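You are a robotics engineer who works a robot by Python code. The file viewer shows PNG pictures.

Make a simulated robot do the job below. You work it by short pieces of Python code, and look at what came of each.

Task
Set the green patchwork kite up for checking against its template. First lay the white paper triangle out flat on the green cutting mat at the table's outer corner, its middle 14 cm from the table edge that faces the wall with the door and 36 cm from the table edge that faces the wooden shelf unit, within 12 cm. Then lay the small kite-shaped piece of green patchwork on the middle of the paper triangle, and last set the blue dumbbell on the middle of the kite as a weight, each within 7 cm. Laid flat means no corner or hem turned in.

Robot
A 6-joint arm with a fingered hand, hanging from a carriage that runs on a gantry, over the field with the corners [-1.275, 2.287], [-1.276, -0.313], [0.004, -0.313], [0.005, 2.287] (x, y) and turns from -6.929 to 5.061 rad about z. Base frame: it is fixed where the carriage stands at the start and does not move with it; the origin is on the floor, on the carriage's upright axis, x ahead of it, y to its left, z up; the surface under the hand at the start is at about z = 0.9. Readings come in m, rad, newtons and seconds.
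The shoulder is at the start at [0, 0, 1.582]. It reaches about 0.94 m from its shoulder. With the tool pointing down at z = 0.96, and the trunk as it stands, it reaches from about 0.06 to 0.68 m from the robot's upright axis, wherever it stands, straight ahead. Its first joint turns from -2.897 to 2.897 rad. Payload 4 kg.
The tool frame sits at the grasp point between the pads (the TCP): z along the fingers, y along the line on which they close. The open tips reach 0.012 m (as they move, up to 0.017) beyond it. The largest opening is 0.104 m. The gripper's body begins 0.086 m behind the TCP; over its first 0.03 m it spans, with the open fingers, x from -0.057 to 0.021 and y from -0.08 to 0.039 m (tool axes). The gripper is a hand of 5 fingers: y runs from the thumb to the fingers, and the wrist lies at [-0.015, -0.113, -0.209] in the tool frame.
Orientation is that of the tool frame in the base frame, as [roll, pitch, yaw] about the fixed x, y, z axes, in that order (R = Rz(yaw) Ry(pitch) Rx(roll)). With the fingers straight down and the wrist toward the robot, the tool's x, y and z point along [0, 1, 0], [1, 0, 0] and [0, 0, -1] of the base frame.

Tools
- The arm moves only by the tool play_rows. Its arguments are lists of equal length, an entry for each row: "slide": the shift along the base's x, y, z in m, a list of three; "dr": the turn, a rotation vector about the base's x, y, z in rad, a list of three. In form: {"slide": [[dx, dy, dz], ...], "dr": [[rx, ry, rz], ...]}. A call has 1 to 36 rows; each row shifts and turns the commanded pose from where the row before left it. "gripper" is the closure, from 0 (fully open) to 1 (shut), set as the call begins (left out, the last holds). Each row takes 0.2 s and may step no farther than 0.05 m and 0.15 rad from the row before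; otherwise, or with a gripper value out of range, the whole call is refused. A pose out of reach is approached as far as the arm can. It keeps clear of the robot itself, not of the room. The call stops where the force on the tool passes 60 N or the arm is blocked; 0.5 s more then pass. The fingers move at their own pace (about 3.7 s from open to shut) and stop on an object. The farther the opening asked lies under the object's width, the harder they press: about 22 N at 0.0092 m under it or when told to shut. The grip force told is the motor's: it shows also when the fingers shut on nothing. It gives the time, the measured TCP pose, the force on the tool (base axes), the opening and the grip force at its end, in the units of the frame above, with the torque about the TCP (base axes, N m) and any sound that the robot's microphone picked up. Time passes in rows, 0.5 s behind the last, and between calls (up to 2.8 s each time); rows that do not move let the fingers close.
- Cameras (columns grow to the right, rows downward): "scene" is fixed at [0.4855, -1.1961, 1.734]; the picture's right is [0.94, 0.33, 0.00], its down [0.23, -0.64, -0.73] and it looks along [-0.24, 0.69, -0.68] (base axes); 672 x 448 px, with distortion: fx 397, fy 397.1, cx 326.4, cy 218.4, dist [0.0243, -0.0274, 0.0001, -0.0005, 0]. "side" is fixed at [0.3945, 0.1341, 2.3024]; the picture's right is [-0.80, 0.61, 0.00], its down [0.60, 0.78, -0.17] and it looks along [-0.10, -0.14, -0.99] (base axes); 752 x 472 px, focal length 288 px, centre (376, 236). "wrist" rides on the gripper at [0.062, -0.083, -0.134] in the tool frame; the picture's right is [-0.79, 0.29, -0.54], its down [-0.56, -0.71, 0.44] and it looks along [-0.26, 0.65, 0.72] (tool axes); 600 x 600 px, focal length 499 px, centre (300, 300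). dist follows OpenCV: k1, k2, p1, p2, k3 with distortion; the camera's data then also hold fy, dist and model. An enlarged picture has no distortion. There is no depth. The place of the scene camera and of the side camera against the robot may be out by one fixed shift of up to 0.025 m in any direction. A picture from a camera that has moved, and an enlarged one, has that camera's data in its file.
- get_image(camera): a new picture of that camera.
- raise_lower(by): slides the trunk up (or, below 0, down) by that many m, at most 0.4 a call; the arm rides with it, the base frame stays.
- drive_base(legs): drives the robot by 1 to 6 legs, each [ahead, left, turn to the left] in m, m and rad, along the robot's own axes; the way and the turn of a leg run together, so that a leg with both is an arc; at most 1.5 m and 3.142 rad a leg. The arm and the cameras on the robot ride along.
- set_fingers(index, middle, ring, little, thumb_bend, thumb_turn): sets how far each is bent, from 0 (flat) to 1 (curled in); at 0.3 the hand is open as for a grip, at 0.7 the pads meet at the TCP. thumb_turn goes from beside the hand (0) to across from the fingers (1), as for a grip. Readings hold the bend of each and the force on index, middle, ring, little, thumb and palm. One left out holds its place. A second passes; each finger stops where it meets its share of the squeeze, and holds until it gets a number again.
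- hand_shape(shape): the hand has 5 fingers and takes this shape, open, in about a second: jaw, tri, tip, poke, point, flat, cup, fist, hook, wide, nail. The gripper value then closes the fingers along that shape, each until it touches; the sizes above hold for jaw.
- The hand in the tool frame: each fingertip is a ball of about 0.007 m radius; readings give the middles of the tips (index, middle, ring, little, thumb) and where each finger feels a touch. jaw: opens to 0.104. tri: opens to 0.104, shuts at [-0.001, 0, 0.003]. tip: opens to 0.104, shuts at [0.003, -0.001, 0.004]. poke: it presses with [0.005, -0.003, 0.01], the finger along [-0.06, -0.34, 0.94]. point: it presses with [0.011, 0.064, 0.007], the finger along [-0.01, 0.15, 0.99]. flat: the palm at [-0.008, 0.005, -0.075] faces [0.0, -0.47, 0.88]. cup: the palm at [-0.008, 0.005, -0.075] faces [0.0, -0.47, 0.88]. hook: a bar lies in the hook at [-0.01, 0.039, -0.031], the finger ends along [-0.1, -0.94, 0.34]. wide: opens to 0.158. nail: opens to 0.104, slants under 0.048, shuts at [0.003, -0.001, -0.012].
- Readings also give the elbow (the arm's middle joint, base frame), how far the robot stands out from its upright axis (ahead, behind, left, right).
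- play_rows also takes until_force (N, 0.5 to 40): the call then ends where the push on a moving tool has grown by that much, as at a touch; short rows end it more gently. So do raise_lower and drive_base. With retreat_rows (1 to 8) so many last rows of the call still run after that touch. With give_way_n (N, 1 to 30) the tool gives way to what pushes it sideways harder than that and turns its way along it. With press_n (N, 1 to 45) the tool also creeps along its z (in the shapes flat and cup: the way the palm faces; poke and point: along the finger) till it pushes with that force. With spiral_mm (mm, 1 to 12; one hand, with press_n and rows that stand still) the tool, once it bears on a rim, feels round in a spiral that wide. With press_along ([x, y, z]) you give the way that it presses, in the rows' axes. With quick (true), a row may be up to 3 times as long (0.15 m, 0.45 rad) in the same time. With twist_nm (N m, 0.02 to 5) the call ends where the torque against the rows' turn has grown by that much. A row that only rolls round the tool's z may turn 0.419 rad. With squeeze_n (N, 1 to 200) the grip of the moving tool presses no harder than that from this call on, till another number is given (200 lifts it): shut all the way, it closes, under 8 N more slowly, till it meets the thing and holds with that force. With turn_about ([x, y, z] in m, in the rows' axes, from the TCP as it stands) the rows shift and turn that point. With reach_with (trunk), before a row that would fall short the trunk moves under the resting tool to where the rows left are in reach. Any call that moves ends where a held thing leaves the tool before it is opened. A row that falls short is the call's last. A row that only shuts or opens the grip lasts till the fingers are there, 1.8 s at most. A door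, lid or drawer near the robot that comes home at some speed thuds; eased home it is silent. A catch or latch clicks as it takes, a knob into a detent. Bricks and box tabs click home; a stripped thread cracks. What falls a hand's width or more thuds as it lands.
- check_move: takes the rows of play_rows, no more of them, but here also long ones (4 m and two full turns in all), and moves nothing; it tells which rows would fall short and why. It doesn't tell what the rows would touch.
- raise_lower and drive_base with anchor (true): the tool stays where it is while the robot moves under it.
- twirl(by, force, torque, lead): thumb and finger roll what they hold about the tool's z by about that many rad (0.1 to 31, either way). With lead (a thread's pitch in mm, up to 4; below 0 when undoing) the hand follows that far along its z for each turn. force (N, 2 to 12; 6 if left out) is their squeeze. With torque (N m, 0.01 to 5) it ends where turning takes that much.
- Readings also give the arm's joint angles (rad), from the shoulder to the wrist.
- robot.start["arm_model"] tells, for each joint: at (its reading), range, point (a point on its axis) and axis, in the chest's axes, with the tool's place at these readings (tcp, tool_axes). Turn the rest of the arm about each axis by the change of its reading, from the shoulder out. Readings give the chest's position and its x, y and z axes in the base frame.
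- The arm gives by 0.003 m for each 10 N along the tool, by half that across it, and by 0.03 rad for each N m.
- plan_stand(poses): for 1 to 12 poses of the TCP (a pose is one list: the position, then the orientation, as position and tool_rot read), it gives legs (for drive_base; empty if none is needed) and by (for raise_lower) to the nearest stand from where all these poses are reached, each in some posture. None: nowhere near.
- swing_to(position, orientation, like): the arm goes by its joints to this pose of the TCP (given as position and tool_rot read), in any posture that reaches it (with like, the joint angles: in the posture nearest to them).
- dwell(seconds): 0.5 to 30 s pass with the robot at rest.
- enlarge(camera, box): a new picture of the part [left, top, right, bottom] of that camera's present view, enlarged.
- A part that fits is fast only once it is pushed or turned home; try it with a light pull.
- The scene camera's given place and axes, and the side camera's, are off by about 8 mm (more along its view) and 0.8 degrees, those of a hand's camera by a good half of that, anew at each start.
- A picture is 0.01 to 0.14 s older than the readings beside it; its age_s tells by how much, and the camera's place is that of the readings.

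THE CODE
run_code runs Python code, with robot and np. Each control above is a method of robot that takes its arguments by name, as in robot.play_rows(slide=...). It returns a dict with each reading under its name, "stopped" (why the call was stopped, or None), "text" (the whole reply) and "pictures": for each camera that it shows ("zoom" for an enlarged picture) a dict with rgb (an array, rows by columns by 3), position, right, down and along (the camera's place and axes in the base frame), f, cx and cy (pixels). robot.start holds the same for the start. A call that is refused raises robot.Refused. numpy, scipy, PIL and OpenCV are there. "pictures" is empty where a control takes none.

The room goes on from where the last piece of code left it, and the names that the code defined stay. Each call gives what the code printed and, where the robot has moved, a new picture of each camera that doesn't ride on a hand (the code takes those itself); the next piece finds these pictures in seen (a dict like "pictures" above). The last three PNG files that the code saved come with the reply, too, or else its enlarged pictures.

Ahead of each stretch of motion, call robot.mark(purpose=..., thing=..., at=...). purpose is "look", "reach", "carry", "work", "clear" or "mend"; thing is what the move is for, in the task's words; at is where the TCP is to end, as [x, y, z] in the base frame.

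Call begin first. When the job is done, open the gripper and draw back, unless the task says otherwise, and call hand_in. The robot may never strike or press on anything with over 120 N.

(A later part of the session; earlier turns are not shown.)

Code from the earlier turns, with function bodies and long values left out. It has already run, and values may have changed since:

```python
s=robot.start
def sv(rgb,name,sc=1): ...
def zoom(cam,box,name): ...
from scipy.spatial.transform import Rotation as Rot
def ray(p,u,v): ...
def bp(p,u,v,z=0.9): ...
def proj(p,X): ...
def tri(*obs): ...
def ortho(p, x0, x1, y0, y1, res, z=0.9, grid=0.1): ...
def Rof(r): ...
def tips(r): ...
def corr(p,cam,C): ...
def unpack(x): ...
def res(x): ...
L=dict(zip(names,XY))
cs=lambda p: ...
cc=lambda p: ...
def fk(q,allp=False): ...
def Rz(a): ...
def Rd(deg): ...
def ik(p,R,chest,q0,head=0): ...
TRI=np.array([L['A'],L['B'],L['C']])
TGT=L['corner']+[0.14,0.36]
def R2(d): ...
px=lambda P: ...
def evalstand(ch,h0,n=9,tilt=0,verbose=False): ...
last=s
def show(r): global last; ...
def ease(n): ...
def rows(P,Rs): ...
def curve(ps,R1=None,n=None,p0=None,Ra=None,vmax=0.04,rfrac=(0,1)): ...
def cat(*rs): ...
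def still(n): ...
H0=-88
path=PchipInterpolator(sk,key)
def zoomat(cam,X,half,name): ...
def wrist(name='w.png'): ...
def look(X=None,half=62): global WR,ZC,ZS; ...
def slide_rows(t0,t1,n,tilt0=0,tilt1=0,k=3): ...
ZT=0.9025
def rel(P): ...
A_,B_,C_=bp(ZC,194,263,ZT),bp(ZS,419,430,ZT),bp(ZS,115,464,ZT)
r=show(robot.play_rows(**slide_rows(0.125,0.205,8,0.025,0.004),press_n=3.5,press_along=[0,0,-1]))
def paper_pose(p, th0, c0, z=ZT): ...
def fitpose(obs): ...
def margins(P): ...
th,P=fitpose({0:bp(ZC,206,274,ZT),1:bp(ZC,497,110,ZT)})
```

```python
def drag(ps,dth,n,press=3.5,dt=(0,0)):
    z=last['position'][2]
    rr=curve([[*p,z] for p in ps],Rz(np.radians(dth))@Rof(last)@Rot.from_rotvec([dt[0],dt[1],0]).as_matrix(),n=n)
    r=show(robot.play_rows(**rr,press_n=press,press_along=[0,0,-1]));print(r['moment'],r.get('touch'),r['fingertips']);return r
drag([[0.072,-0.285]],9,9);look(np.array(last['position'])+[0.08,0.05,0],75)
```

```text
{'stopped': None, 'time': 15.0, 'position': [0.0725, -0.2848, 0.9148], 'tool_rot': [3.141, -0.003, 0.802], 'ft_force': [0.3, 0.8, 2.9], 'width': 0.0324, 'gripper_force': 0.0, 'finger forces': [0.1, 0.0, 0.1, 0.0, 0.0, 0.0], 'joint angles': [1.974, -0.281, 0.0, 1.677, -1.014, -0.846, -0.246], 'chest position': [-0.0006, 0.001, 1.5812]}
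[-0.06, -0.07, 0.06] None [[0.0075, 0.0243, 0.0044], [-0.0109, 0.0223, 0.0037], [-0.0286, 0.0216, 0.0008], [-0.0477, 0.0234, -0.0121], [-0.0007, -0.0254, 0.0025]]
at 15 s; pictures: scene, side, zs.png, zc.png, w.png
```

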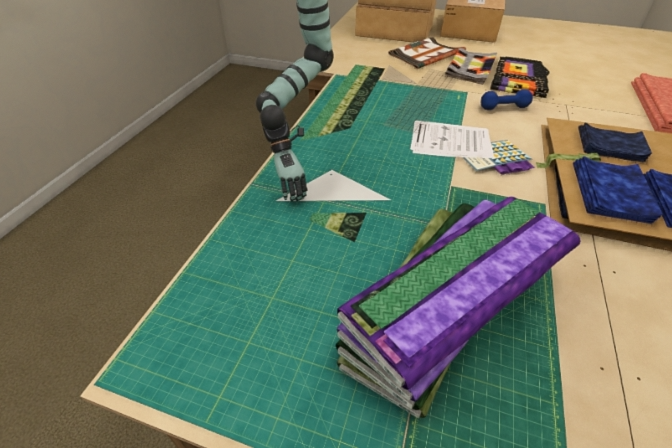

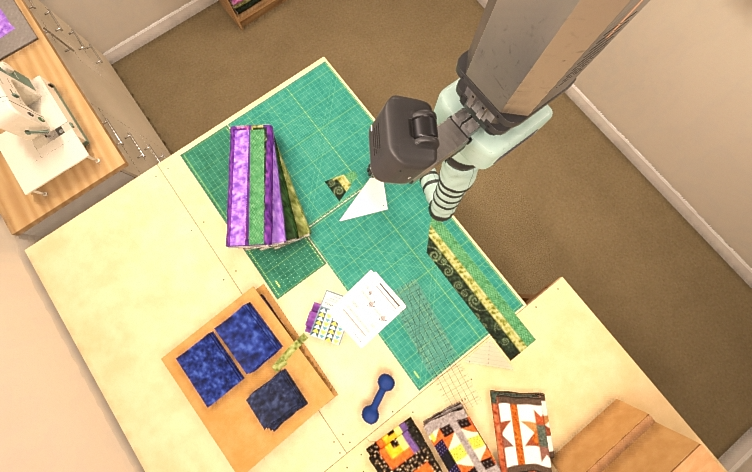

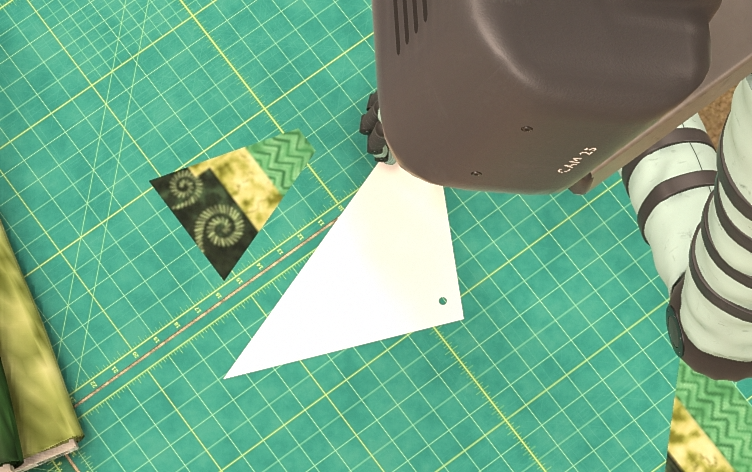

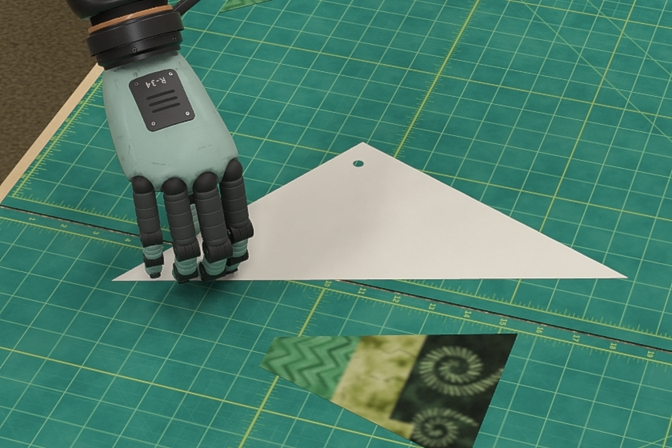

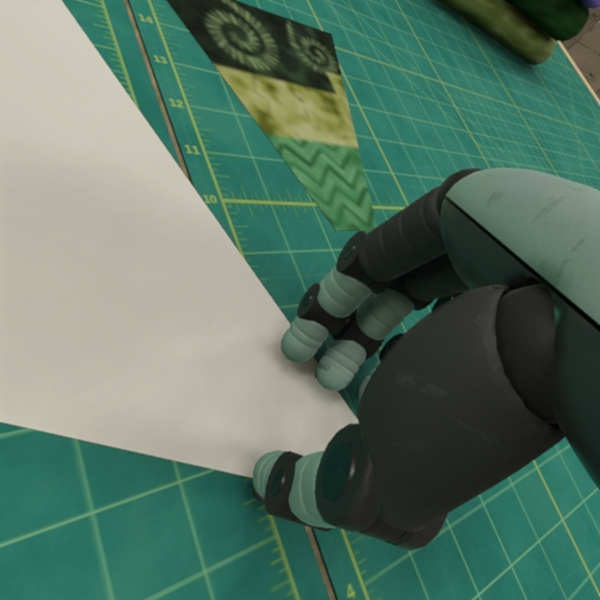

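```python
th,P=fitpose({0:bp(ZC,111,280,ZT),1:bp(ZC,363,141,ZT),2:bp(ZC,628,277,ZT)});print(th,P,[rel(p) for p in P],margins(P))
def edge_d(P,t):
    d=[]
    for i,j in((0,1),(1,2),(2,0)):
        e=(P[j]-P[i])/np.linalg.norm(P[j]-P[i]);w=t-P[i];d.append(w[0]*e[1]-w[1]*e[0])
    return np.array(d)
jaw=np.array(s['fingertips'])[[0,1,2,4]]
for sp in (0.058,0.072):
  for hd in (-75,-95,-105,-115,-125):
    T=jaw.copy();T[:,1]=np.sign(T[:,1])*sp;T=(T@Rd(hd).T)[:,:2];best=None
    slip=R2(th)@[-0.02,-0.003]
    for x in np.arange(0.1,0.24,0.003):
        for y in np.arange(-0.28,-0.16,0.003):
            m=min(min(edge_d(P,t+[x,y]).min(),edge_d(P,t+[x,y]+slip).min()) for t in T)
            if best is None or m>best[0]:best=(m,x,y)
    q,e,mm=ik([best[1],best[2],0.915],Rd(hd),np.array([0,0,1.581]),np.array([0.4,-0.3,0,1.7,0.9,-0.8,0.3]))
    print(sp,hd,np.round(best,3),q.round(2),round(e,3),round(mm,2))
```

```text
20.11774608924792 [[ 0.0175 -0.3303]
 [ 0.1306 -0.1174]
 [ 0.3574 -0.2103]] [array([-0.0709, -0.0079]), array([ 0.1607, -0.0747]), array([0.2516, 0.153 ])] [[0.0526, 0.0062], [0.0456, -0.0002], [0.04, -0.0075], [0.0026, 0.047]]
0.058 -75 [ 0.015  0.163 -0.196] [ 0.25 -0.49  0.    1.82  0.83 -0.78  0.3 ] 0.0 0.63
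0.058 -95 [ 0.018  0.145 -0.202] [ 0.09 -0.38  0.    1.74  1.29 -0.89  0.35] 0.0 0.17
0.058 -105 [ 0.02   0.139 -0.205] [ 0.09 -0.31  0.    1.68  1.47 -0.93  0.34] 0.001 0.0
0.058 -115 [ 0.019  0.148 -0.208] [ 0.17 -0.24  0.    1.6   1.47 -0.96  0.42] 0.019 0.0
0.058 -125 [ 0.019  0.16  -0.211] [ 0.23 -0.16  0.    1.48  1.47 -0.99  0.53] 0.036 0.0
0.072 -75 [ 0.002  0.16  -0.196] [ 0.26 -0.5   0.    1.82  0.82 -0.78  0.3 ] 0.0 0.64
0.072 -95 [ 0.006  0.139 -0.202] [ 0.09 -0.4   0.    1.75  1.28 -0.89  0.36] 0.0 0.19
0.072 -105 [ 0.01   0.127 -0.205] [ 0.1  -0.34  0.    1.7   1.45 -0.93  0.35] 0.0 0.01
0.072 -115 [ 0.011  0.136 -0.211] [ 0.19 -0.27  0.    1.62  1.47 -0.95  0.41] 0.015 0.0
0.072 -125 [ 0.011  0.151 -0.214] [ 0.25 -0.18  0.    1.51  1.47 -0.99  0.52] 0.034 0.0
at 15 s; pictures: none, as the robot has not moved
```

```python
G1=np.array([0.144,-0.203]);H1=-99
robot.mark(purpose='mend',thing='white paper triangle',at=[*G1.tolist(),0.914])
p=np.array(last['position']);R1=Rd(H1)@Rot.from_rotvec([-0.009,0,0]).as_matrix()
rr=cat(dict(slide=[[0,0,0.008]],dr=[[0,0,0]]),curve([[0.108,-0.244,0.93],[*G1,0.921]],R1,n=13,p0=p+[0,0,0.008]))
c=robot.check_move(**rr)['text'];print(c)
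assert c.startswith('every')
r=show(robot.play_rows(**rr,gripper=0.0));print(r['moment'])
r=show(robot.play_rows(slide=[[0,0,-0.002]]*6,dr=[[0,0,0]]*6,until_force=4.0));print(r['moment'],r.get('touch'),r['fingertips'])
print([edge_d(P,t[:2]) for t in tips(last)]);look(np.array(last['position'])+[0.03,0,0],75)
```

```text
every row is in reach
fingertips at the last pose, as now bent (base frame): [[0.148, -0.228, 0.915], [0.131, -0.224, 0.915], [0.113, -0.221, 0.919], [0.093, -0.219, 0.931], [0.147, -0.178, 0.916]]
{'stopped': None, 'time': 18.6, 'position': [0.1435, -0.2029, 0.9198], 'tool_rot': [3.133, 0.001, -0.153], 'ft_force': [0.0, 0.8, 0.3], 'width': 0.0976, 'gripper_force': 0.1, 'finger forces': [0.1, 0.0, 0.1, 0.0, 0.0, 0.0], 'joint angles': [0.061, -0.351, 0.0, 1.721, 1.405, -0.908, 0.325], 'chest position': [-0.0007, 0.001, 1.5813]}
[0.01, -0.02, 0.03]
{'stopped': "stopped in row 5: the force on the tool changed by as much as was asked; the commanded pose now lies on the row's line, as far along as the tool got", 'time': 20.1, 'position': [0.1429, -0.2044, 0.9141], 'tool_rot': [3.131, 0.003, -0.151], 'ft_force': [0.3, -0.1, 0.8], 'width': 0.0976, 'gripper_force': 0.0, 'finger forces': [0.0, 0.0, 0.1, 0.0, 0.0, 0.0], 'joint angles': [0.072, -0.351, 0.0, 1.698, 1.37, -0.902, 0.356], 'chest position': [-0.0007, 0.001, 1.5812]}
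[0.0, 0.02, 0.01] None [[0.0107, 0.0581, 0.0032], [-0.0106, 0.0593, 0.0036], [-0.0312, 0.0588, 0.0006], [-0.0544, 0.0544, -0.018], [-0.0009, -0.0601, 0.001]]
[array([0.081 , 0.1298, 0.0207]), array([0.0613, 0.136 , 0.0296]), array([0.0417, 0.1403, 0.0398]), array([0.0183, 0.1413, 0.0548]), array([0.031 , 0.0177, 0.1304])]
at 20 s; pictures: scene, side, zs.png, zc.png, w.png
```

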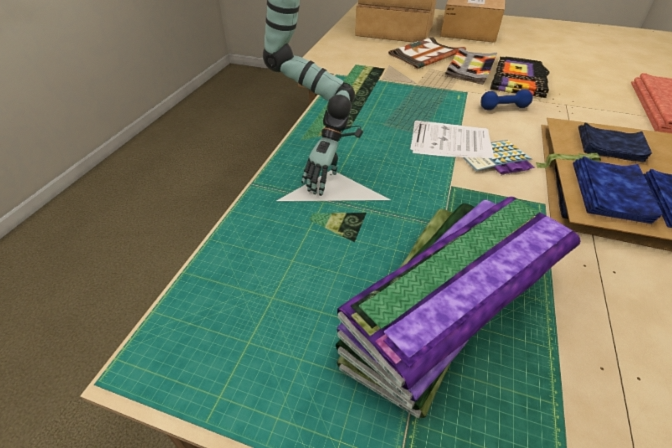

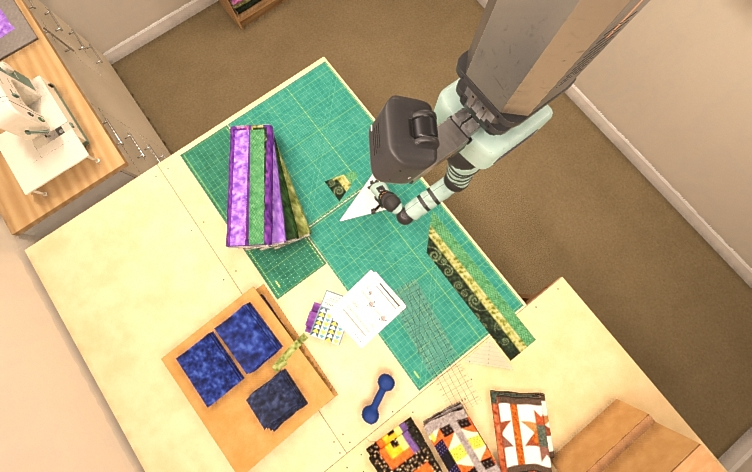

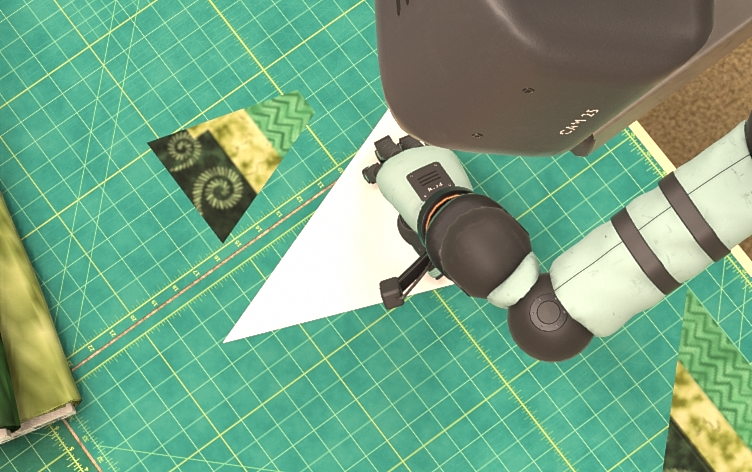

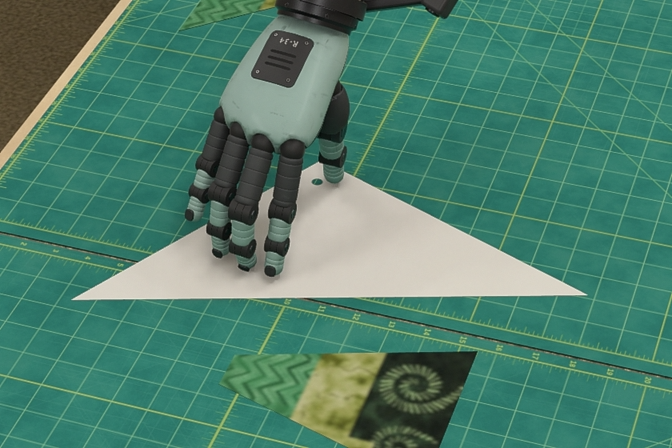

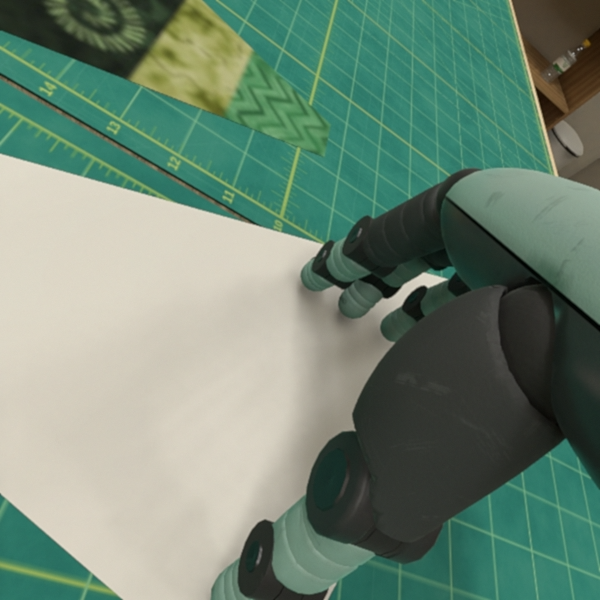

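```python
robot.mark(purpose='carry',thing='white paper triangle',at=[0.016,-0.672,0.914])
drag([[0.098,-0.238]],17,9,press=5,dt=(-0.003,0));look(np.array(last['position'])+[0.03,0,0],75)
```

```text
{'stopped': None, 'time': 22.5, 'position': [0.1002, -0.2369, 0.9135], 'tool_rot': [3.125, -0.002, 0.141], 'ft_force': [0.9, 0.0, 3.9], 'width': 0.0976, 'gripper_force': 0.0, 'finger forces': [0.0, 0.0, 0.1, 0.0, 0.0, 0.1], 'joint angles': [0.813, -0.531, 0.0, 1.838, 0.473, -0.682, 0.199], 'chest position': [-0.0006, 0.001, 1.5812]}
[-0.2, 0.0, 0.04] None [[0.0107, 0.0581, 0.0032], [-0.0102, 0.0594, 0.0042], [-0.0312, 0.0588, 0.0006], [-0.0544, 0.0544, -0.018], [0.0, -0.0597, 0.0012]]
at 23 s; pictures: scene, side, zs.png, zc.png, w.png
```

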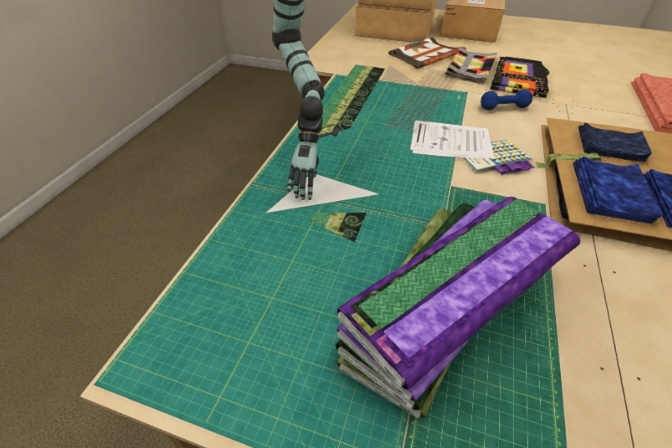

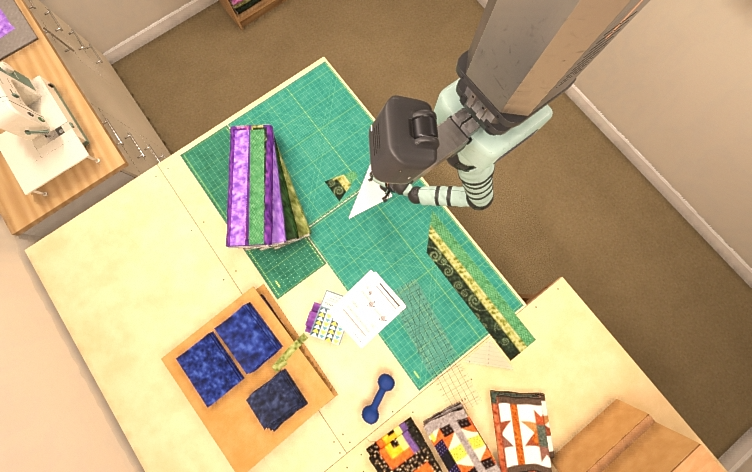

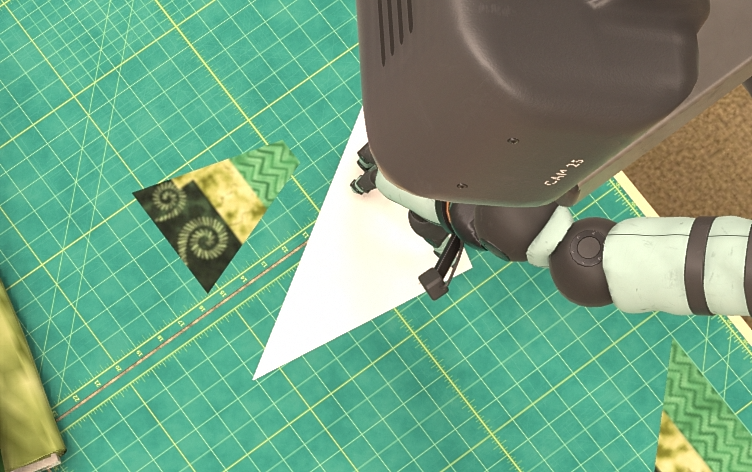

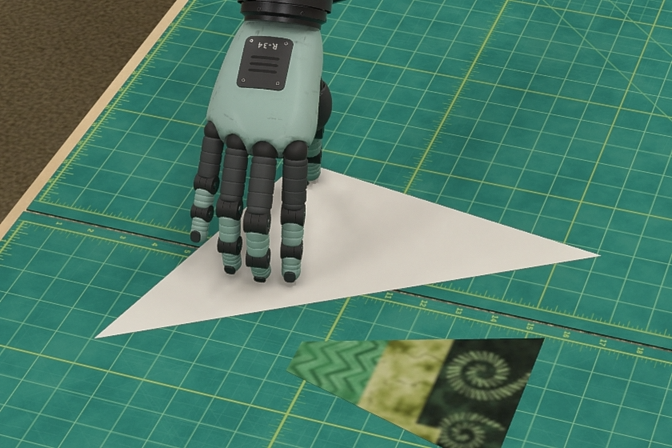

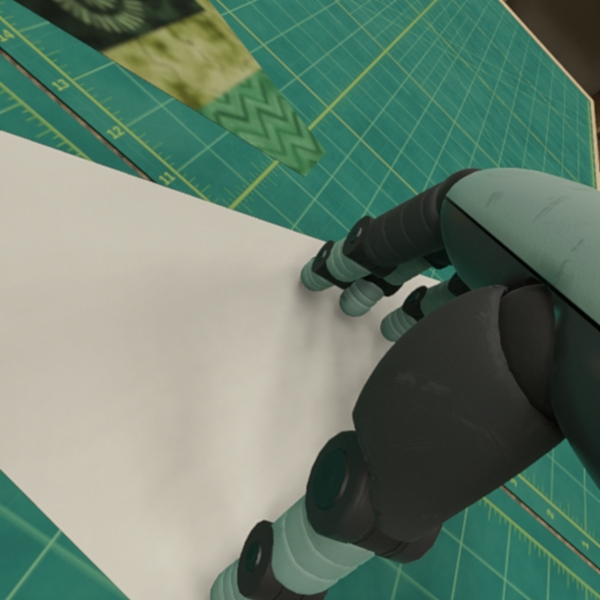

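```python
th,P=fitpose({0:bp(ZC,94,338,ZT),2:bp(ZC,601,255,ZT)});print(th,P,[edge_d(P,t[:2]) for t in tips(last)])
drag([[0.052,-0.272]],23,11,press=5.5,dt=(-0.008,0));look(np.array(last['position'])+[0.03,0,0],75)
```

```text
33.700283444127955 [[ 0.0123 -0.3907]
 [ 0.0722 -0.1572]
 [ 0.3145 -0.1943]] [array([0.079 , 0.1271, 0.0238]), array([0.0602, 0.1344, 0.0314]), array([0.0406, 0.1398, 0.0409]), array([0.0173, 0.142 , 0.055 ]), array([0.0242, 0.0174, 0.1352])]
{'stopped': None, 'time': 27.6, 'position': [0.0523, -0.2721, 0.912], 'tool_rot': [3.12, 0.006, 0.544], 'ft_force': [0.6, 1.7, 6.9], 'width': 0.0958, 'gripper_force': 0.1, 'finger forces': [0.0, 0.1, 0.1, 0.0, 0.2, 0.0], 'joint angles': [2.0, -0.412, 0.0, 1.761, -0.78, -0.761, -0.26], 'chest position': [-0.0006, 0.0011, 1.5813]}
[-0.17, -0.09, 0.03] None [[0.0107, 0.0581, 0.0032], [-0.0104, 0.0594, 0.0037], [-0.0312, 0.0588, 0.0006], [-0.0544, 0.0544, -0.018], [-0.0005, -0.0594, 0.0006]]
at 28 s; pictures: scene, side, zs.png, zc.png, w.png
```

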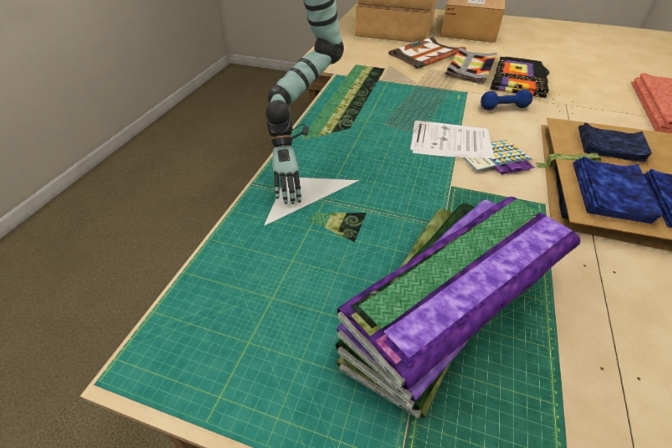

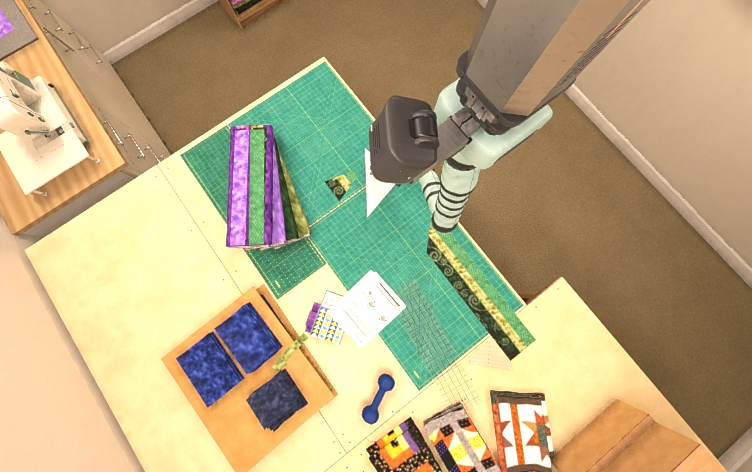

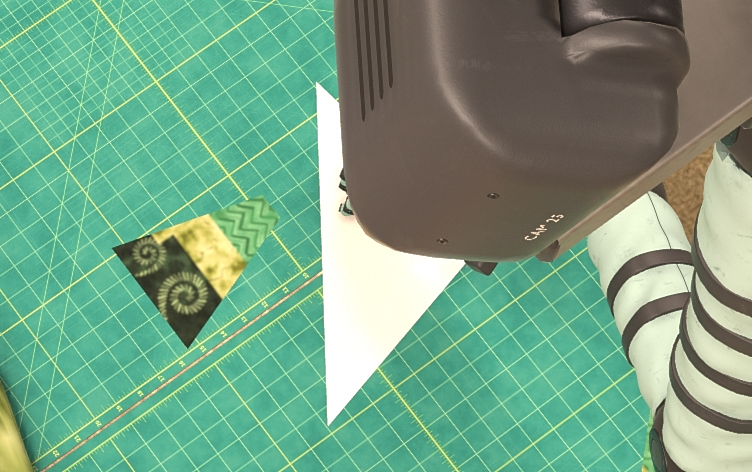

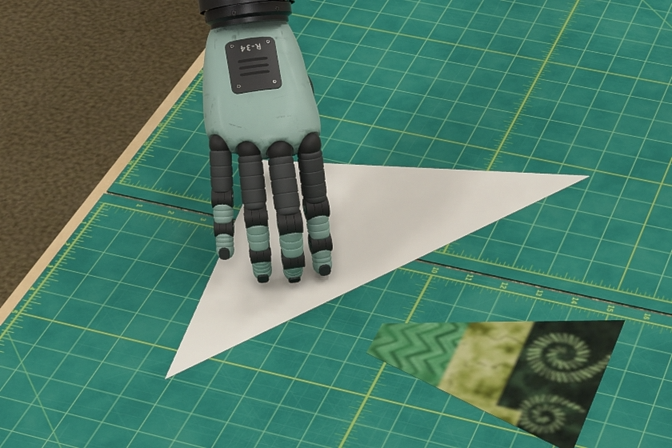

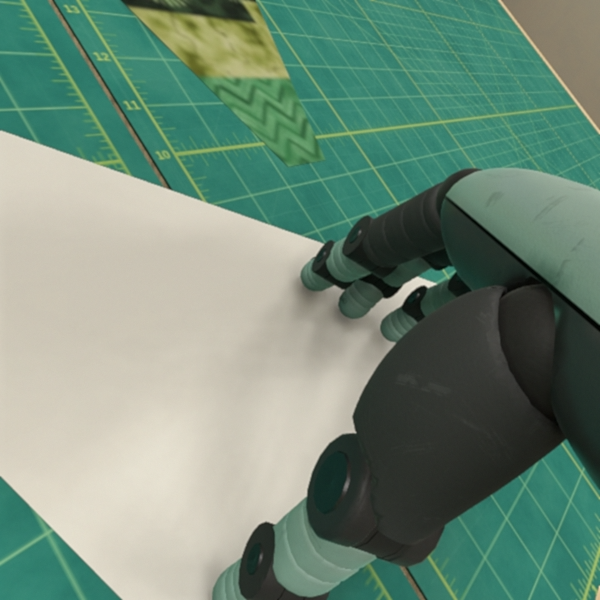

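```python
th,P=fitpose({0:bp(ZC,165,379,ZT),2:bp(ZC,590,176,ZT)});print(th,P,[edge_d(P,t[:2]) for t in tips(last)])
g=np.array(last['position'][:2]);dth=87-th
Ge=TGT+[0.006,0]-R2(dth)@(P.mean(0)-g);print(Ge,dth,(P-g)@R2(dth).T+Ge)
print(ik([Ge[0],Ge[1]+0.31,0.913],Rz(np.radians(dth))@Rof(last),np.array([0,0,1.581]),last['joint angles']))
drag([[0.026,-0.312],[Ge[0],Ge[1]+0.31]],dth,14,press=5.0,dt=(-0.004,0));look(np.array(last['position'])+[0.03,0,0],75)
```

```text
56.331442067476466 [[ 0.0308 -0.4448]
 [-0.0038 -0.2063]
 [ 0.2341 -0.1472]] [array([0.0786, 0.1298, 0.0223]), array([0.0597, 0.1373, 0.0299]), array([0.0403, 0.1428, 0.0391]), array([0.0171, 0.1451, 0.053 ]), array([0.0225, 0.0209, 0.1339])]
[ 0.0131 -0.6775] 30.668557932523534 [[ 0.0827 -0.837 ]
 [-0.0687 -0.6495]
 [ 0.1058 -0.4773]]
(array([ 2.0891,  0.1101,  0.    ,  1.2511, -1.3302, -0.88  , -0.3421]), np.float64(9.215638745845879e-10), np.float64(0.13583982236457048))
{'stopped': None, 'time': 33.4, 'position': [0.0107, -0.3667, 0.9116], 'tool_rot': [3.121, 0.005, 1.079], 'ft_force': [-1.3, 3.3, 7.4], 'width': 0.0948, 'gripper_force': 0.0, 'finger forces': [0.0, 0.0, 0.0, 0.0, 0.2, 0.0], 'joint angles': [2.096, 0.113, 0.0, 1.239, -1.33, -0.878, -0.353], 'chest position': [-0.0009, 0.0011, 1.5813]}
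[0.01, 0.04, -0.02] None [[0.0107, 0.0581, 0.0032], [-0.01, 0.0613, 0.0041], [-0.0312, 0.0588, 0.0006], [-0.0544, 0.0544, -0.018], [0.0004, -0.059, 0.0006]]
at 34 s; pictures: scene, side, zs.png, zc.png, w.png
```

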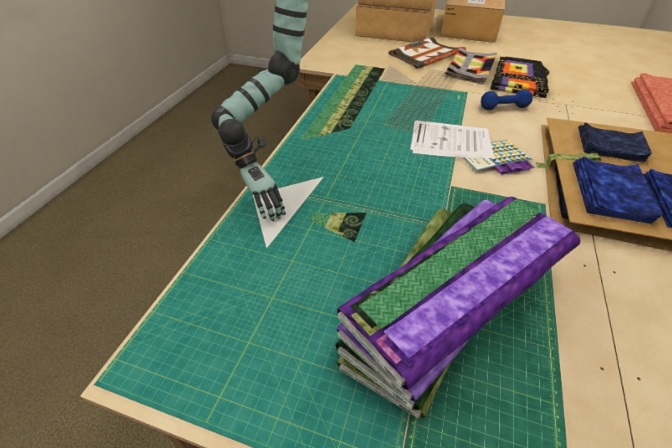

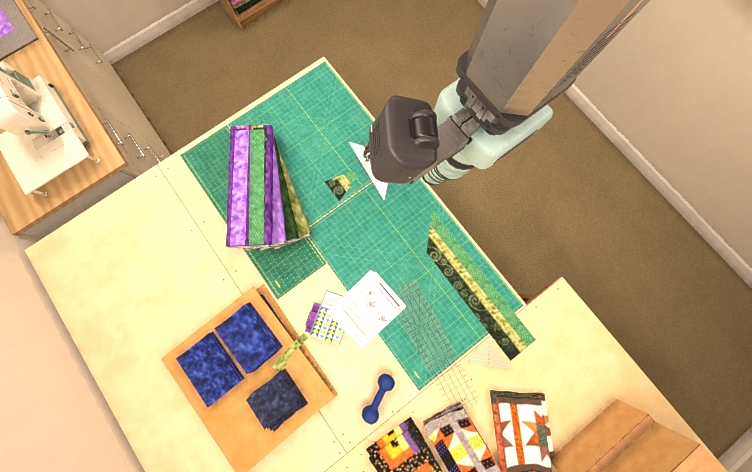

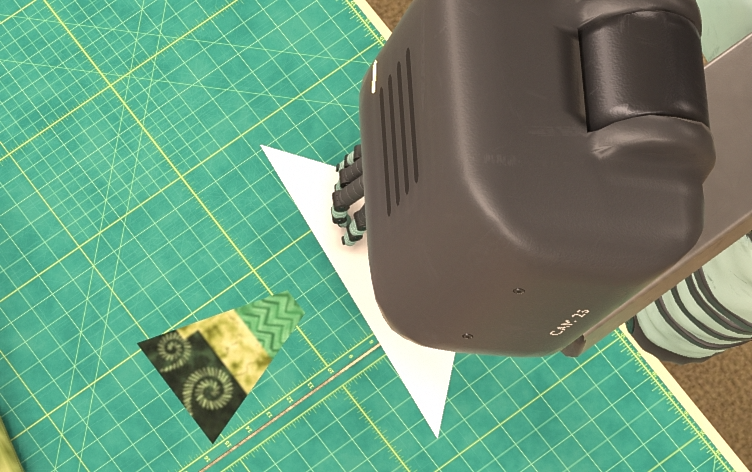

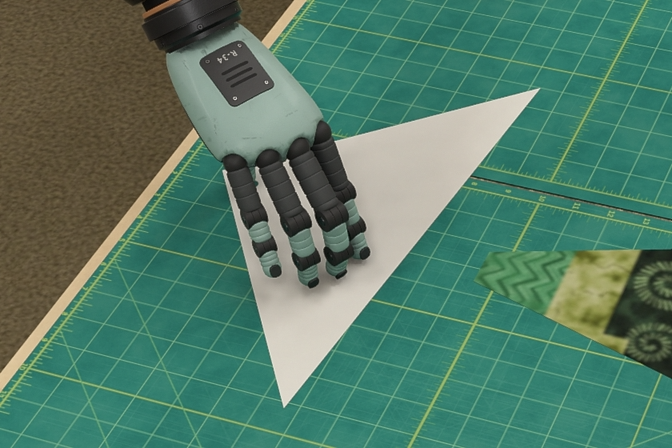

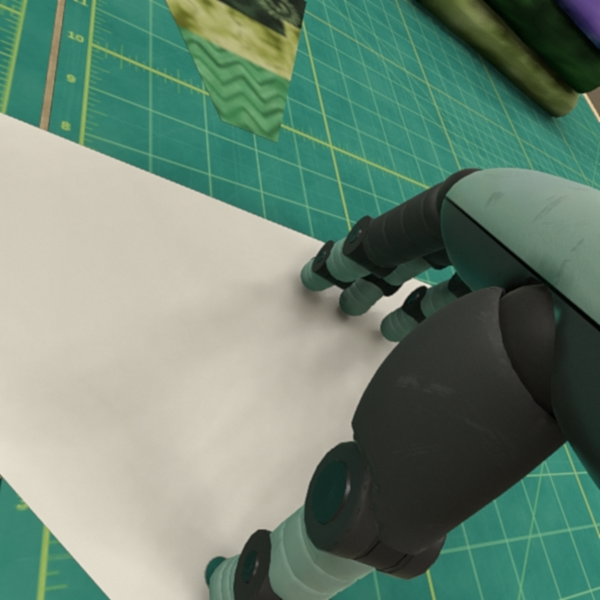

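```python
th,P=fitpose({0:bp(ZC,284,408,ZT),2:bp(ZC,540,88,ZT)});print(th,P,P.mean(0),TGT,[edge_d(P,t[:2]) for t in tips(last)])
r=show(robot.drive_base(legs=[[0,-0.312,0]]));print(r['text']);look(np.array(last['position'])+[0.03,0,0],110)
```

```text
84.10016246141004 [[ 0.0761 -0.5238]
 [-0.0657 -0.3289]
 [ 0.1173 -0.1658]] [ 0.0426 -0.3395] [ 0.0339 -0.6546] [array([0.0745, 0.13  , 0.0249]), array([0.0572, 0.1401, 0.0296]), array([0.037 , 0.145 , 0.0398]), array([0.0142, 0.1485, 0.0527]), array([0.0142, 0.0235, 0.1376])]
{'stopped': None, 'time': 38.0, 'position': [0.0101, -0.6708, 0.9112], 'tool_rot': [3.122, 0.005, 1.078], 'ft_force': [-1.2, -1.2, 4.6], 'width': 0.0931, 'gripper_force': 0.2, 'finger forces': [0.0, 0.0, 0.0, 0.0, 0.0, 0.1], 'joint angles': [2.093, 0.113, 0.0, 1.241, -1.325, -0.88, -0.353], 'chest position': [-0.0001, -0.3028, 1.5806]}
time: 38.0
position: [0.0101, -0.6708, 0.9112]
tool_rot: [3.122, 0.005, 1.078]
ft_force: [-1.2, -1.2, 4.6]
moment: [-0.04, 0.04, -0.05]
width: 0.0931
gripper_force: 0.2
shape: jaw
bend: [0.3, 0.29, 0.3, 0.3, 0.38, 0.99]
finger forces: [0.0, 0.0, 0.0, 0.0, 0.0, 0.1]
fingertips: [[0.0107, 0.0581, 0.0032], [-0.01, 0.0613, 0.0041], [-0.0312, 0.0588, 0.0006], [-0.0544, 0.0544, -0.018], [-0.001, -0.0569, 0.0011]]
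joint angles: [2.093, 0.113, 0.0, 1.241, -1.325, -0.88, -0.353]
elbow: [-0.0419, -0.3681, 1.2137]
trunk travel left (down, up): [-0.532, 0.066]
robot x, y, heading: [-0.0005, -0.305, 0.002]
stands out: [0.311, 0.213, 0.097, 0.452]
chest position: [-0.0001, -0.3028, 1.5806]
chest axes: [[1.0, -0.0001, -0.0002], [0.0001, 1.0, -0.0003], [0.0002, 0.0003, 1.0]]
at 38 s; pictures: scene, side, zs.png, zc.png, w.png
```

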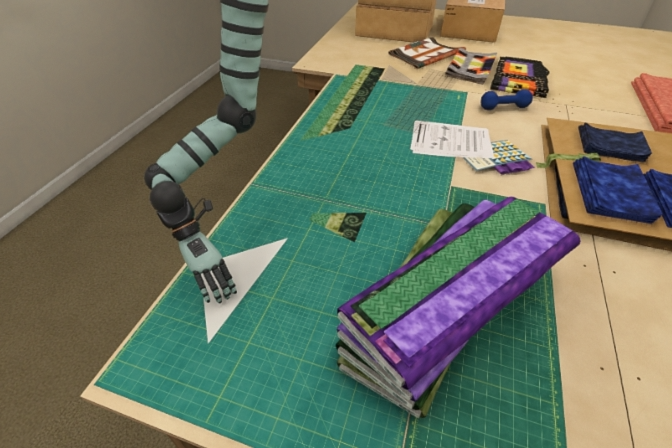

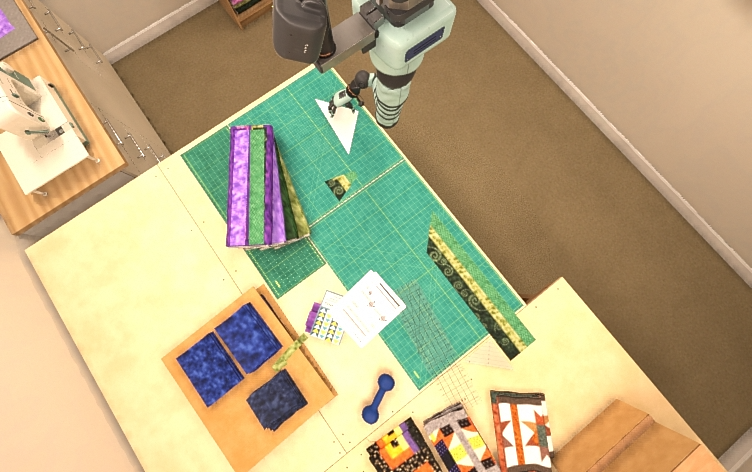

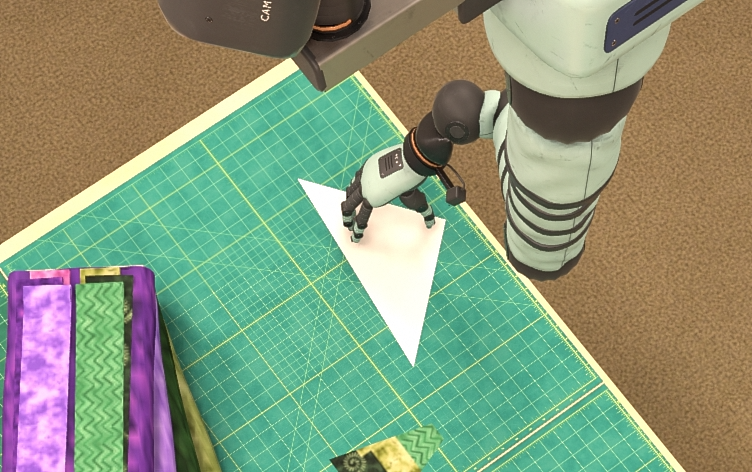

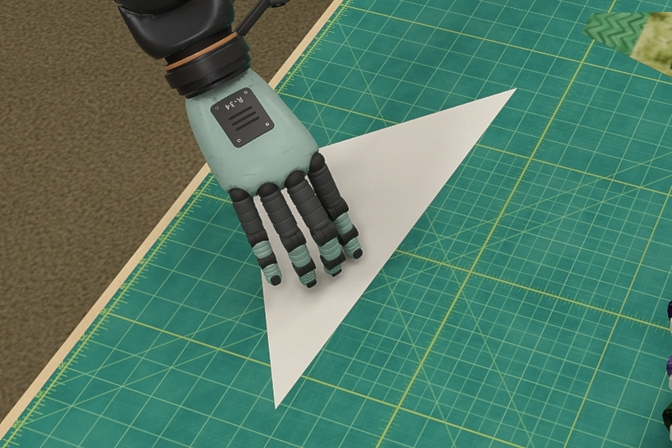

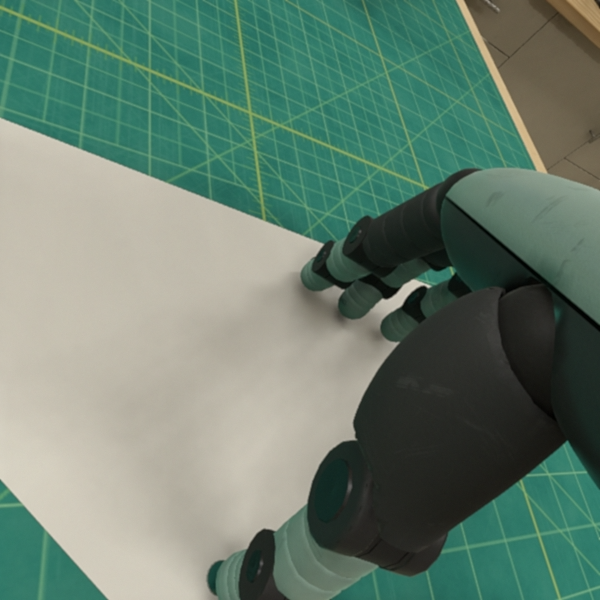

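```python
th,P=fitpose({0:bp(ZC,276,409,ZT),2:bp(ZC,517,88,ZT)});print(th,P,P.mean(0),P.mean(0)-L['corner'])
th2,P2=fitpose({0:bp(ZS,298,179,ZT),1:bp(ZS,445,220,ZT),2:bp(ZS,413,367,ZT)});print(th2,P2.mean(0))
ch=np.array(last['chest position'])
for dz in (0,0.04):
  for hd in (-90,-80,-70,-60,-45,0):
    o=[]
    for p in ([0.243,-0.362,0.912],[0.243,-0.362,0.95],[0.22,-0.42,0.97],[0.14,-0.53,0.98],[0.04,-0.645,0.96],[0.04,-0.645,0.913]):
        q,e,m=ik(p,Rd(hd),ch+[0,0,dz],np.array([0.4,-0.3,0,1.7,0.6,-0.8,0.2]));o.append(round(m if e<1e-3 else -e,3))
    print(dz,hd,o)
```

```text
84.64179461147624 [[ 0.0782 -0.8276]
 [-0.0654 -0.634 ]
 [ 0.1161 -0.4692]] [ 0.043  -0.6436] [0.149 0.371]
84.67511288593538 [ 0.0441 -0.6462]
0 -90 [np.float64(-0.045), np.float64(-0.068), np.float64(-0.052), np.float64(0.138), np.float64(0.672), np.float64(0.831)]
0 -80 [np.float64(-0.029), np.float64(-0.05), np.float64(-0.033), np.float64(0.518), np.float64(0.679), np.float64(0.839)]
0 -70 [np.float64(-0.011), np.float64(-0.031), np.float64(-0.013), np.float64(0.488), np.float64(0.709), np.float64(0.872)]
0 -60 [np.float64(0.071), np.float64(-0.012), np.float64(0.113), np.float64(0.482), np.float64(0.582), np.float64(0.75)]
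0 -45 [np.float64(0.427), np.float64(0.25), np.float64(0.515), np.float64(0.52), np.float64(0.207), np.float64(0.423)]
0 0 [np.float64(0.651), np.float64(0.604), np.float64(0.124), np.float64(-0.05), np.float64(-0.058), np.float64(-0.018)]
0.04 -90 [np.float64(-0.017), np.float64(-0.043), np.float64(-0.032), np.float64(0.357), np.float64(0.812), np.float64(0.866)]
0.04 -80 [np.float64(-0.004), np.float64(-0.027), np.float64(-0.013), np.float64(0.654), np.float64(0.819), np.float64(0.875)]
0.04 -70 [np.float64(0.104), np.float64(-0.01), np.float64(0.067), np.float64(0.62), np.float64(0.848), np.float64(0.904)]
0.04 -60 [np.float64(0.265), np.float64(0.081), np.float64(0.326), np.float64(0.615), np.float64(0.729), np.float64(0.846)]
0.04 -45 [np.float64(0.568), np.float64(0.435), np.float64(0.601), np.float64(0.656), np.float64(0.395), np.float64(0.565)]
0.04 0 [np.float64(0.689), np.float64(0.652), np.float64(0.335), np.float64(-0.026), np.float64(-0.024), np.float64(0.11)]
at 38 s; pictures: none, as the robot has not moved
```

```python
PAP=P.copy()
for by in (-0.18,-0.15,-0.12):
  for hd in (-90,-80):
    o=[]
    for p in ([0.16,-0.42,0.95],[0.243,-0.362,0.912],[0.243,-0.362,0.95],[0.22,-0.42,0.97],[0.14,-0.53,0.98],[0.04,-0.645,0.96],[0.04,-0.645,0.913]):
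        q,e,m=ik(p,Rd(hd),np.array([0,by,1.581]),np.array([0.4,-0.3,0,1.7,0.6,-0.8,0.2]));o.append(round(float(m if e<1e-3 else -e),3))
    print(by,hd,o)
```

```text
-0.18 -90 [0.315, 0.091, -0.011, 0.061, 0.713, 0.963, 1.135]
-0.18 -80 [0.64, 0.291, 0.104, 0.332, 0.68, 0.976, 1.149]
-0.15 -90 [0.466, 0.213, 0.022, 0.193, 0.771, 1.055, 1.232]
-0.15 -80 [0.683, 0.426, 0.253, 0.478, 0.741, 1.07, 1.238]
-0.12 -90 [0.59, 0.329, 0.148, 0.315, 0.837, 1.105, 1.188]
-0.12 -80 [0.72, 0.55, 0.393, 0.606, 0.809, 1.108, 1.17]
at 38 s; pictures: none, as the robot has not moved
```

```python
p=np.array(last['position'])
robot.mark(purpose='clear',thing='white paper triangle',at=(p+[0.012,0.008,0.04]).tolist())
rr=cat(dict(slide=[[0,0,0.004],[0,0,0.009]],dr=[[0,0,0]]*2),curve([p+[0.012,0.008,0.04]],Rd(-38),n=3,p0=p+[0,0,0.013]))
r=show(robot.play_rows(**rr))
GK=np.array([0.247,-0.3617]);HK=-88
robot.mark(purpose='reach',thing='green patchwork kite',at=[*GK.tolist(),0.914])
r=show(robot.drive_base(legs=[[0,0.165,0]]))
rr=curve([[0.19,-0.395,0.948],[*GK,0.928]],Rd(HK),n=13)
c=robot.check_move(**rr)['text'];print(c);assert c.startswith('every')
r=show(robot.play_rows(**rr,gripper=0.62));print(tips(r));look()
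```

```text
{'stopped': None, 'time': 39.8, 'position': [0.0245, -0.6648, 0.9539], 'tool_rot': [3.139, 0.0, 0.905], 'ft_force': [-0.5, 0.5, -0.3], 'width': 0.1027, 'gripper_force': 0.1, 'finger forces': [0.1, 0.1, 0.0, 0.0, 0.1, 0.0], 'joint angles': [2.058, 0.007, 0.0, 1.541, -1.36, -0.92, -0.042], 'chest position': [0.0, -0.3032, 1.5807]}
{'stopped': None, 'time': 41.3, 'position': [0.0241, -0.501, 0.9531], 'tool_rot': [3.14, 0.004, 0.906], 'ft_force': [0.4, -0.5, 0.3], 'width': 0.1027, 'gripper_force': 0.0, 'finger forces': [0.1, 0.0, 0.1, 0.1, 0.0, 0.1], 'joint angles': [2.059, 0.007, 0.0, 1.539, -1.36, -0.918, -0.044], 'chest position': [-0.0, -0.141, 1.5819]}
every row is in reach
fingertips at the last pose, as now bent (base frame): [[0.261, -0.42, 0.925], [0.24, -0.422, 0.924], [0.219, -0.422, 0.927], [0.195, -0.419, 0.946], [0.246, -0.302, 0.926]]
{'stopped': None, 'time': 44.6, 'position': [0.2474, -0.3614, 0.9284], 'tool_rot': [3.137, 0.002, 0.037], 'ft_force': [0.0, -0.3, -0.2], 'width': 0.0402, 'gripper_force': 0.1, 'finger forces': [0.0, 0.2, 0.0, 0.0, 0.0, 0.0], 'joint angles': [0.143, -0.161, 0.0, 1.62, 1.257, -0.894, 0.171], 'chest position': [-0.0001, -0.1394, 1.5822]}
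[[ 0.2564 -0.388   0.9244]
 [ 0.2393 -0.3885  0.9243]
 [ 0.2205 -0.3897  0.9281]
 [ 0.2001 -0.3914  0.9409]
 [ 0.2466 -0.3346  0.9252]]
at 45 s; pictures: scene, side, zs.png, zc.png, w.png
```

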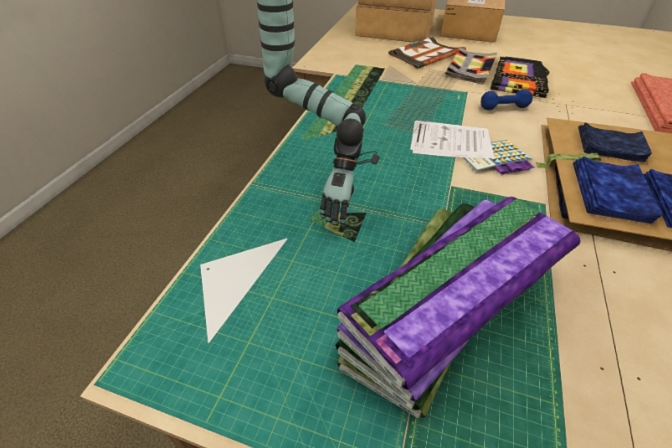

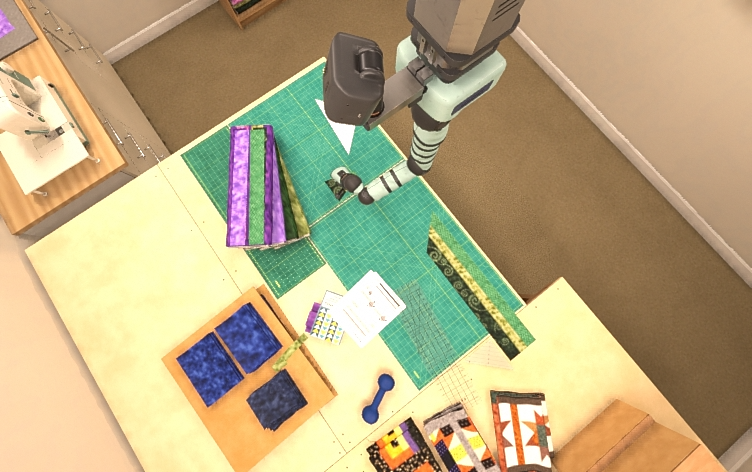

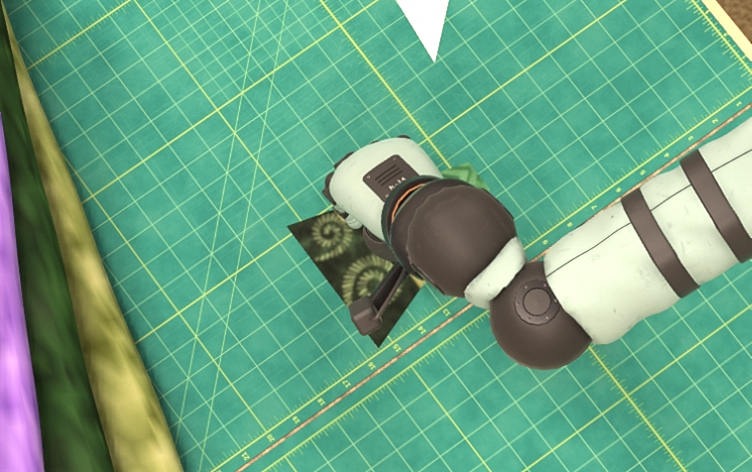

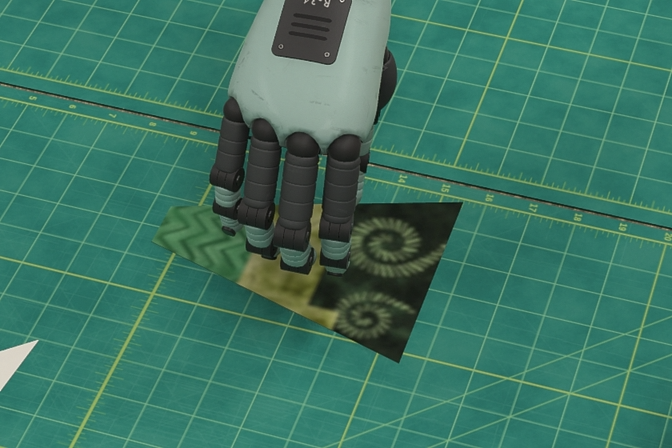

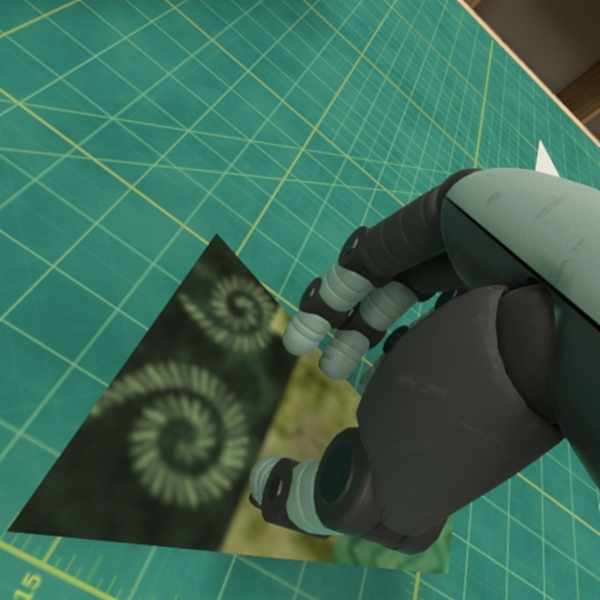

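```python
print([bp(WR,u,v,ZT) for u,v in((217,233),(8,530),(448,574))])
r=show(robot.play_rows(slide=[[0,0,-0.004],[0,0,-0.004]]+[[0,0,-0.002]]*7,dr=[[0,0,0]]*9,until_force=2.5));print(r['moment'])
r=show(robot.play_rows(**still(3),press_n=4));print(r['moment'])
r=show(robot.play_rows(**still(9),press_n=4,gripper=1.0));print(r['text']);look()
```

```text
[array([ 0.3046, -0.4279,  0.9025]), array([ 0.3039, -0.2954,  0.9025]), array([ 0.1486, -0.352 ,  0.9025])]
{'stopped': "stopped in row 7: the force on the tool changed by as much as was asked; the commanded pose now lies on the row's line, as far along as the tool got", 'time': 46.5, 'position': [0.248, -0.3619, 0.9145], 'tool_rot': [3.139, 0.002, 0.037], 'ft_force': [0.3, -0.5, 1.5], 'width': 0.0405, 'gripper_force': 0.0, 'finger forces': [0.0, 0.0, 0.0, 0.0, 0.0, 0.0], 'joint angles': [0.154, -0.159, 0.0, 1.567, 1.185, -0.876, 0.248], 'chest position': [-0.0001, -0.1394, 1.5821]}
[0.0, -0.01, -0.02]
{'stopped': None, 'time': 47.5, 'position': [0.248, -0.3623, 0.9147], 'tool_rot': [3.141, 0.002, 0.037], 'ft_force': [-0.9, -0.3, 4.8], 'width': 0.039, 'gripper_force': 0.0, 'finger forces': [0.0, 0.0, 0.0, 0.0, 0.4, 0.0], 'joint angles': [0.157, -0.161, 0.0, 1.569, 1.182, -0.878, 0.246], 'chest position': [-0.0, -0.1395, 1.5822]}
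[0.18, 0.01, 0.02]
{'stopped': None, 'time': 51.0, 'position': [0.2487, -0.3626, 0.9138], 'tool_rot': [3.136, 0.002, 0.038], 'ft_force': [0.5, 0.5, 3.2], 'width': 0.0001, 'gripper_force': 21.6, 'finger forces': [0.0, 0.2, 0.1, 0.0, 0.0, 0.1], 'joint angles': [0.157, -0.157, 0.0, 1.566, 1.185, -0.874, 0.244], 'chest position': [-0.0, -0.1395, 1.5822]}
time: 51.0
position: [0.2487, -0.3626, 0.9138]
tool_rot: [3.136, 0.002, 0.038]
ft_force: [0.5, 0.5, 3.2]
mean force: [0.21, 0.69, 3.34]
moment: [-0.01, 0.0, -0.02]
width: 0.0001
gripper_force: 21.6
shape: jaw
bend: [0.7, 0.71, 0.72, 0.72, 0.7, 1.0]
finger forces: [0.0, 0.2, 0.1, 0.0, 0.0, 0.1]
fingertips: [[0.0056, 0.0025, 0.0046], [-0.0098, -0.0001, 0.0043], [-0.0258, -0.0004, 0.0004], [-0.0434, 0.0016, -0.0131], [-0.0014, -0.0024, 0.0033]]
joint angles: [0.157, -0.157, 0.0, 1.566, 1.185, -0.874, 0.244]
elbow: [-0.0233, -0.135, 1.2024]
joints allow a turn about the tool's z of: [0.175, -1.92]
trunk travel left (down, up): [-0.532, 0.066]
robot x, y, heading: [0.0002, -0.1375, 0.0]
stands out: [0.323, 0.094, 0.094, 0.266]
chest position: [-0.0, -0.1395, 1.5822]
chest axes: [[1.0, 0.001, 0.0001], [-0.001, 1.0, 0.0], [-0.0001, 0.0, 1.0]]
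at 51 s; pictures: scene, side, zs.png, zc.png, w.png
```

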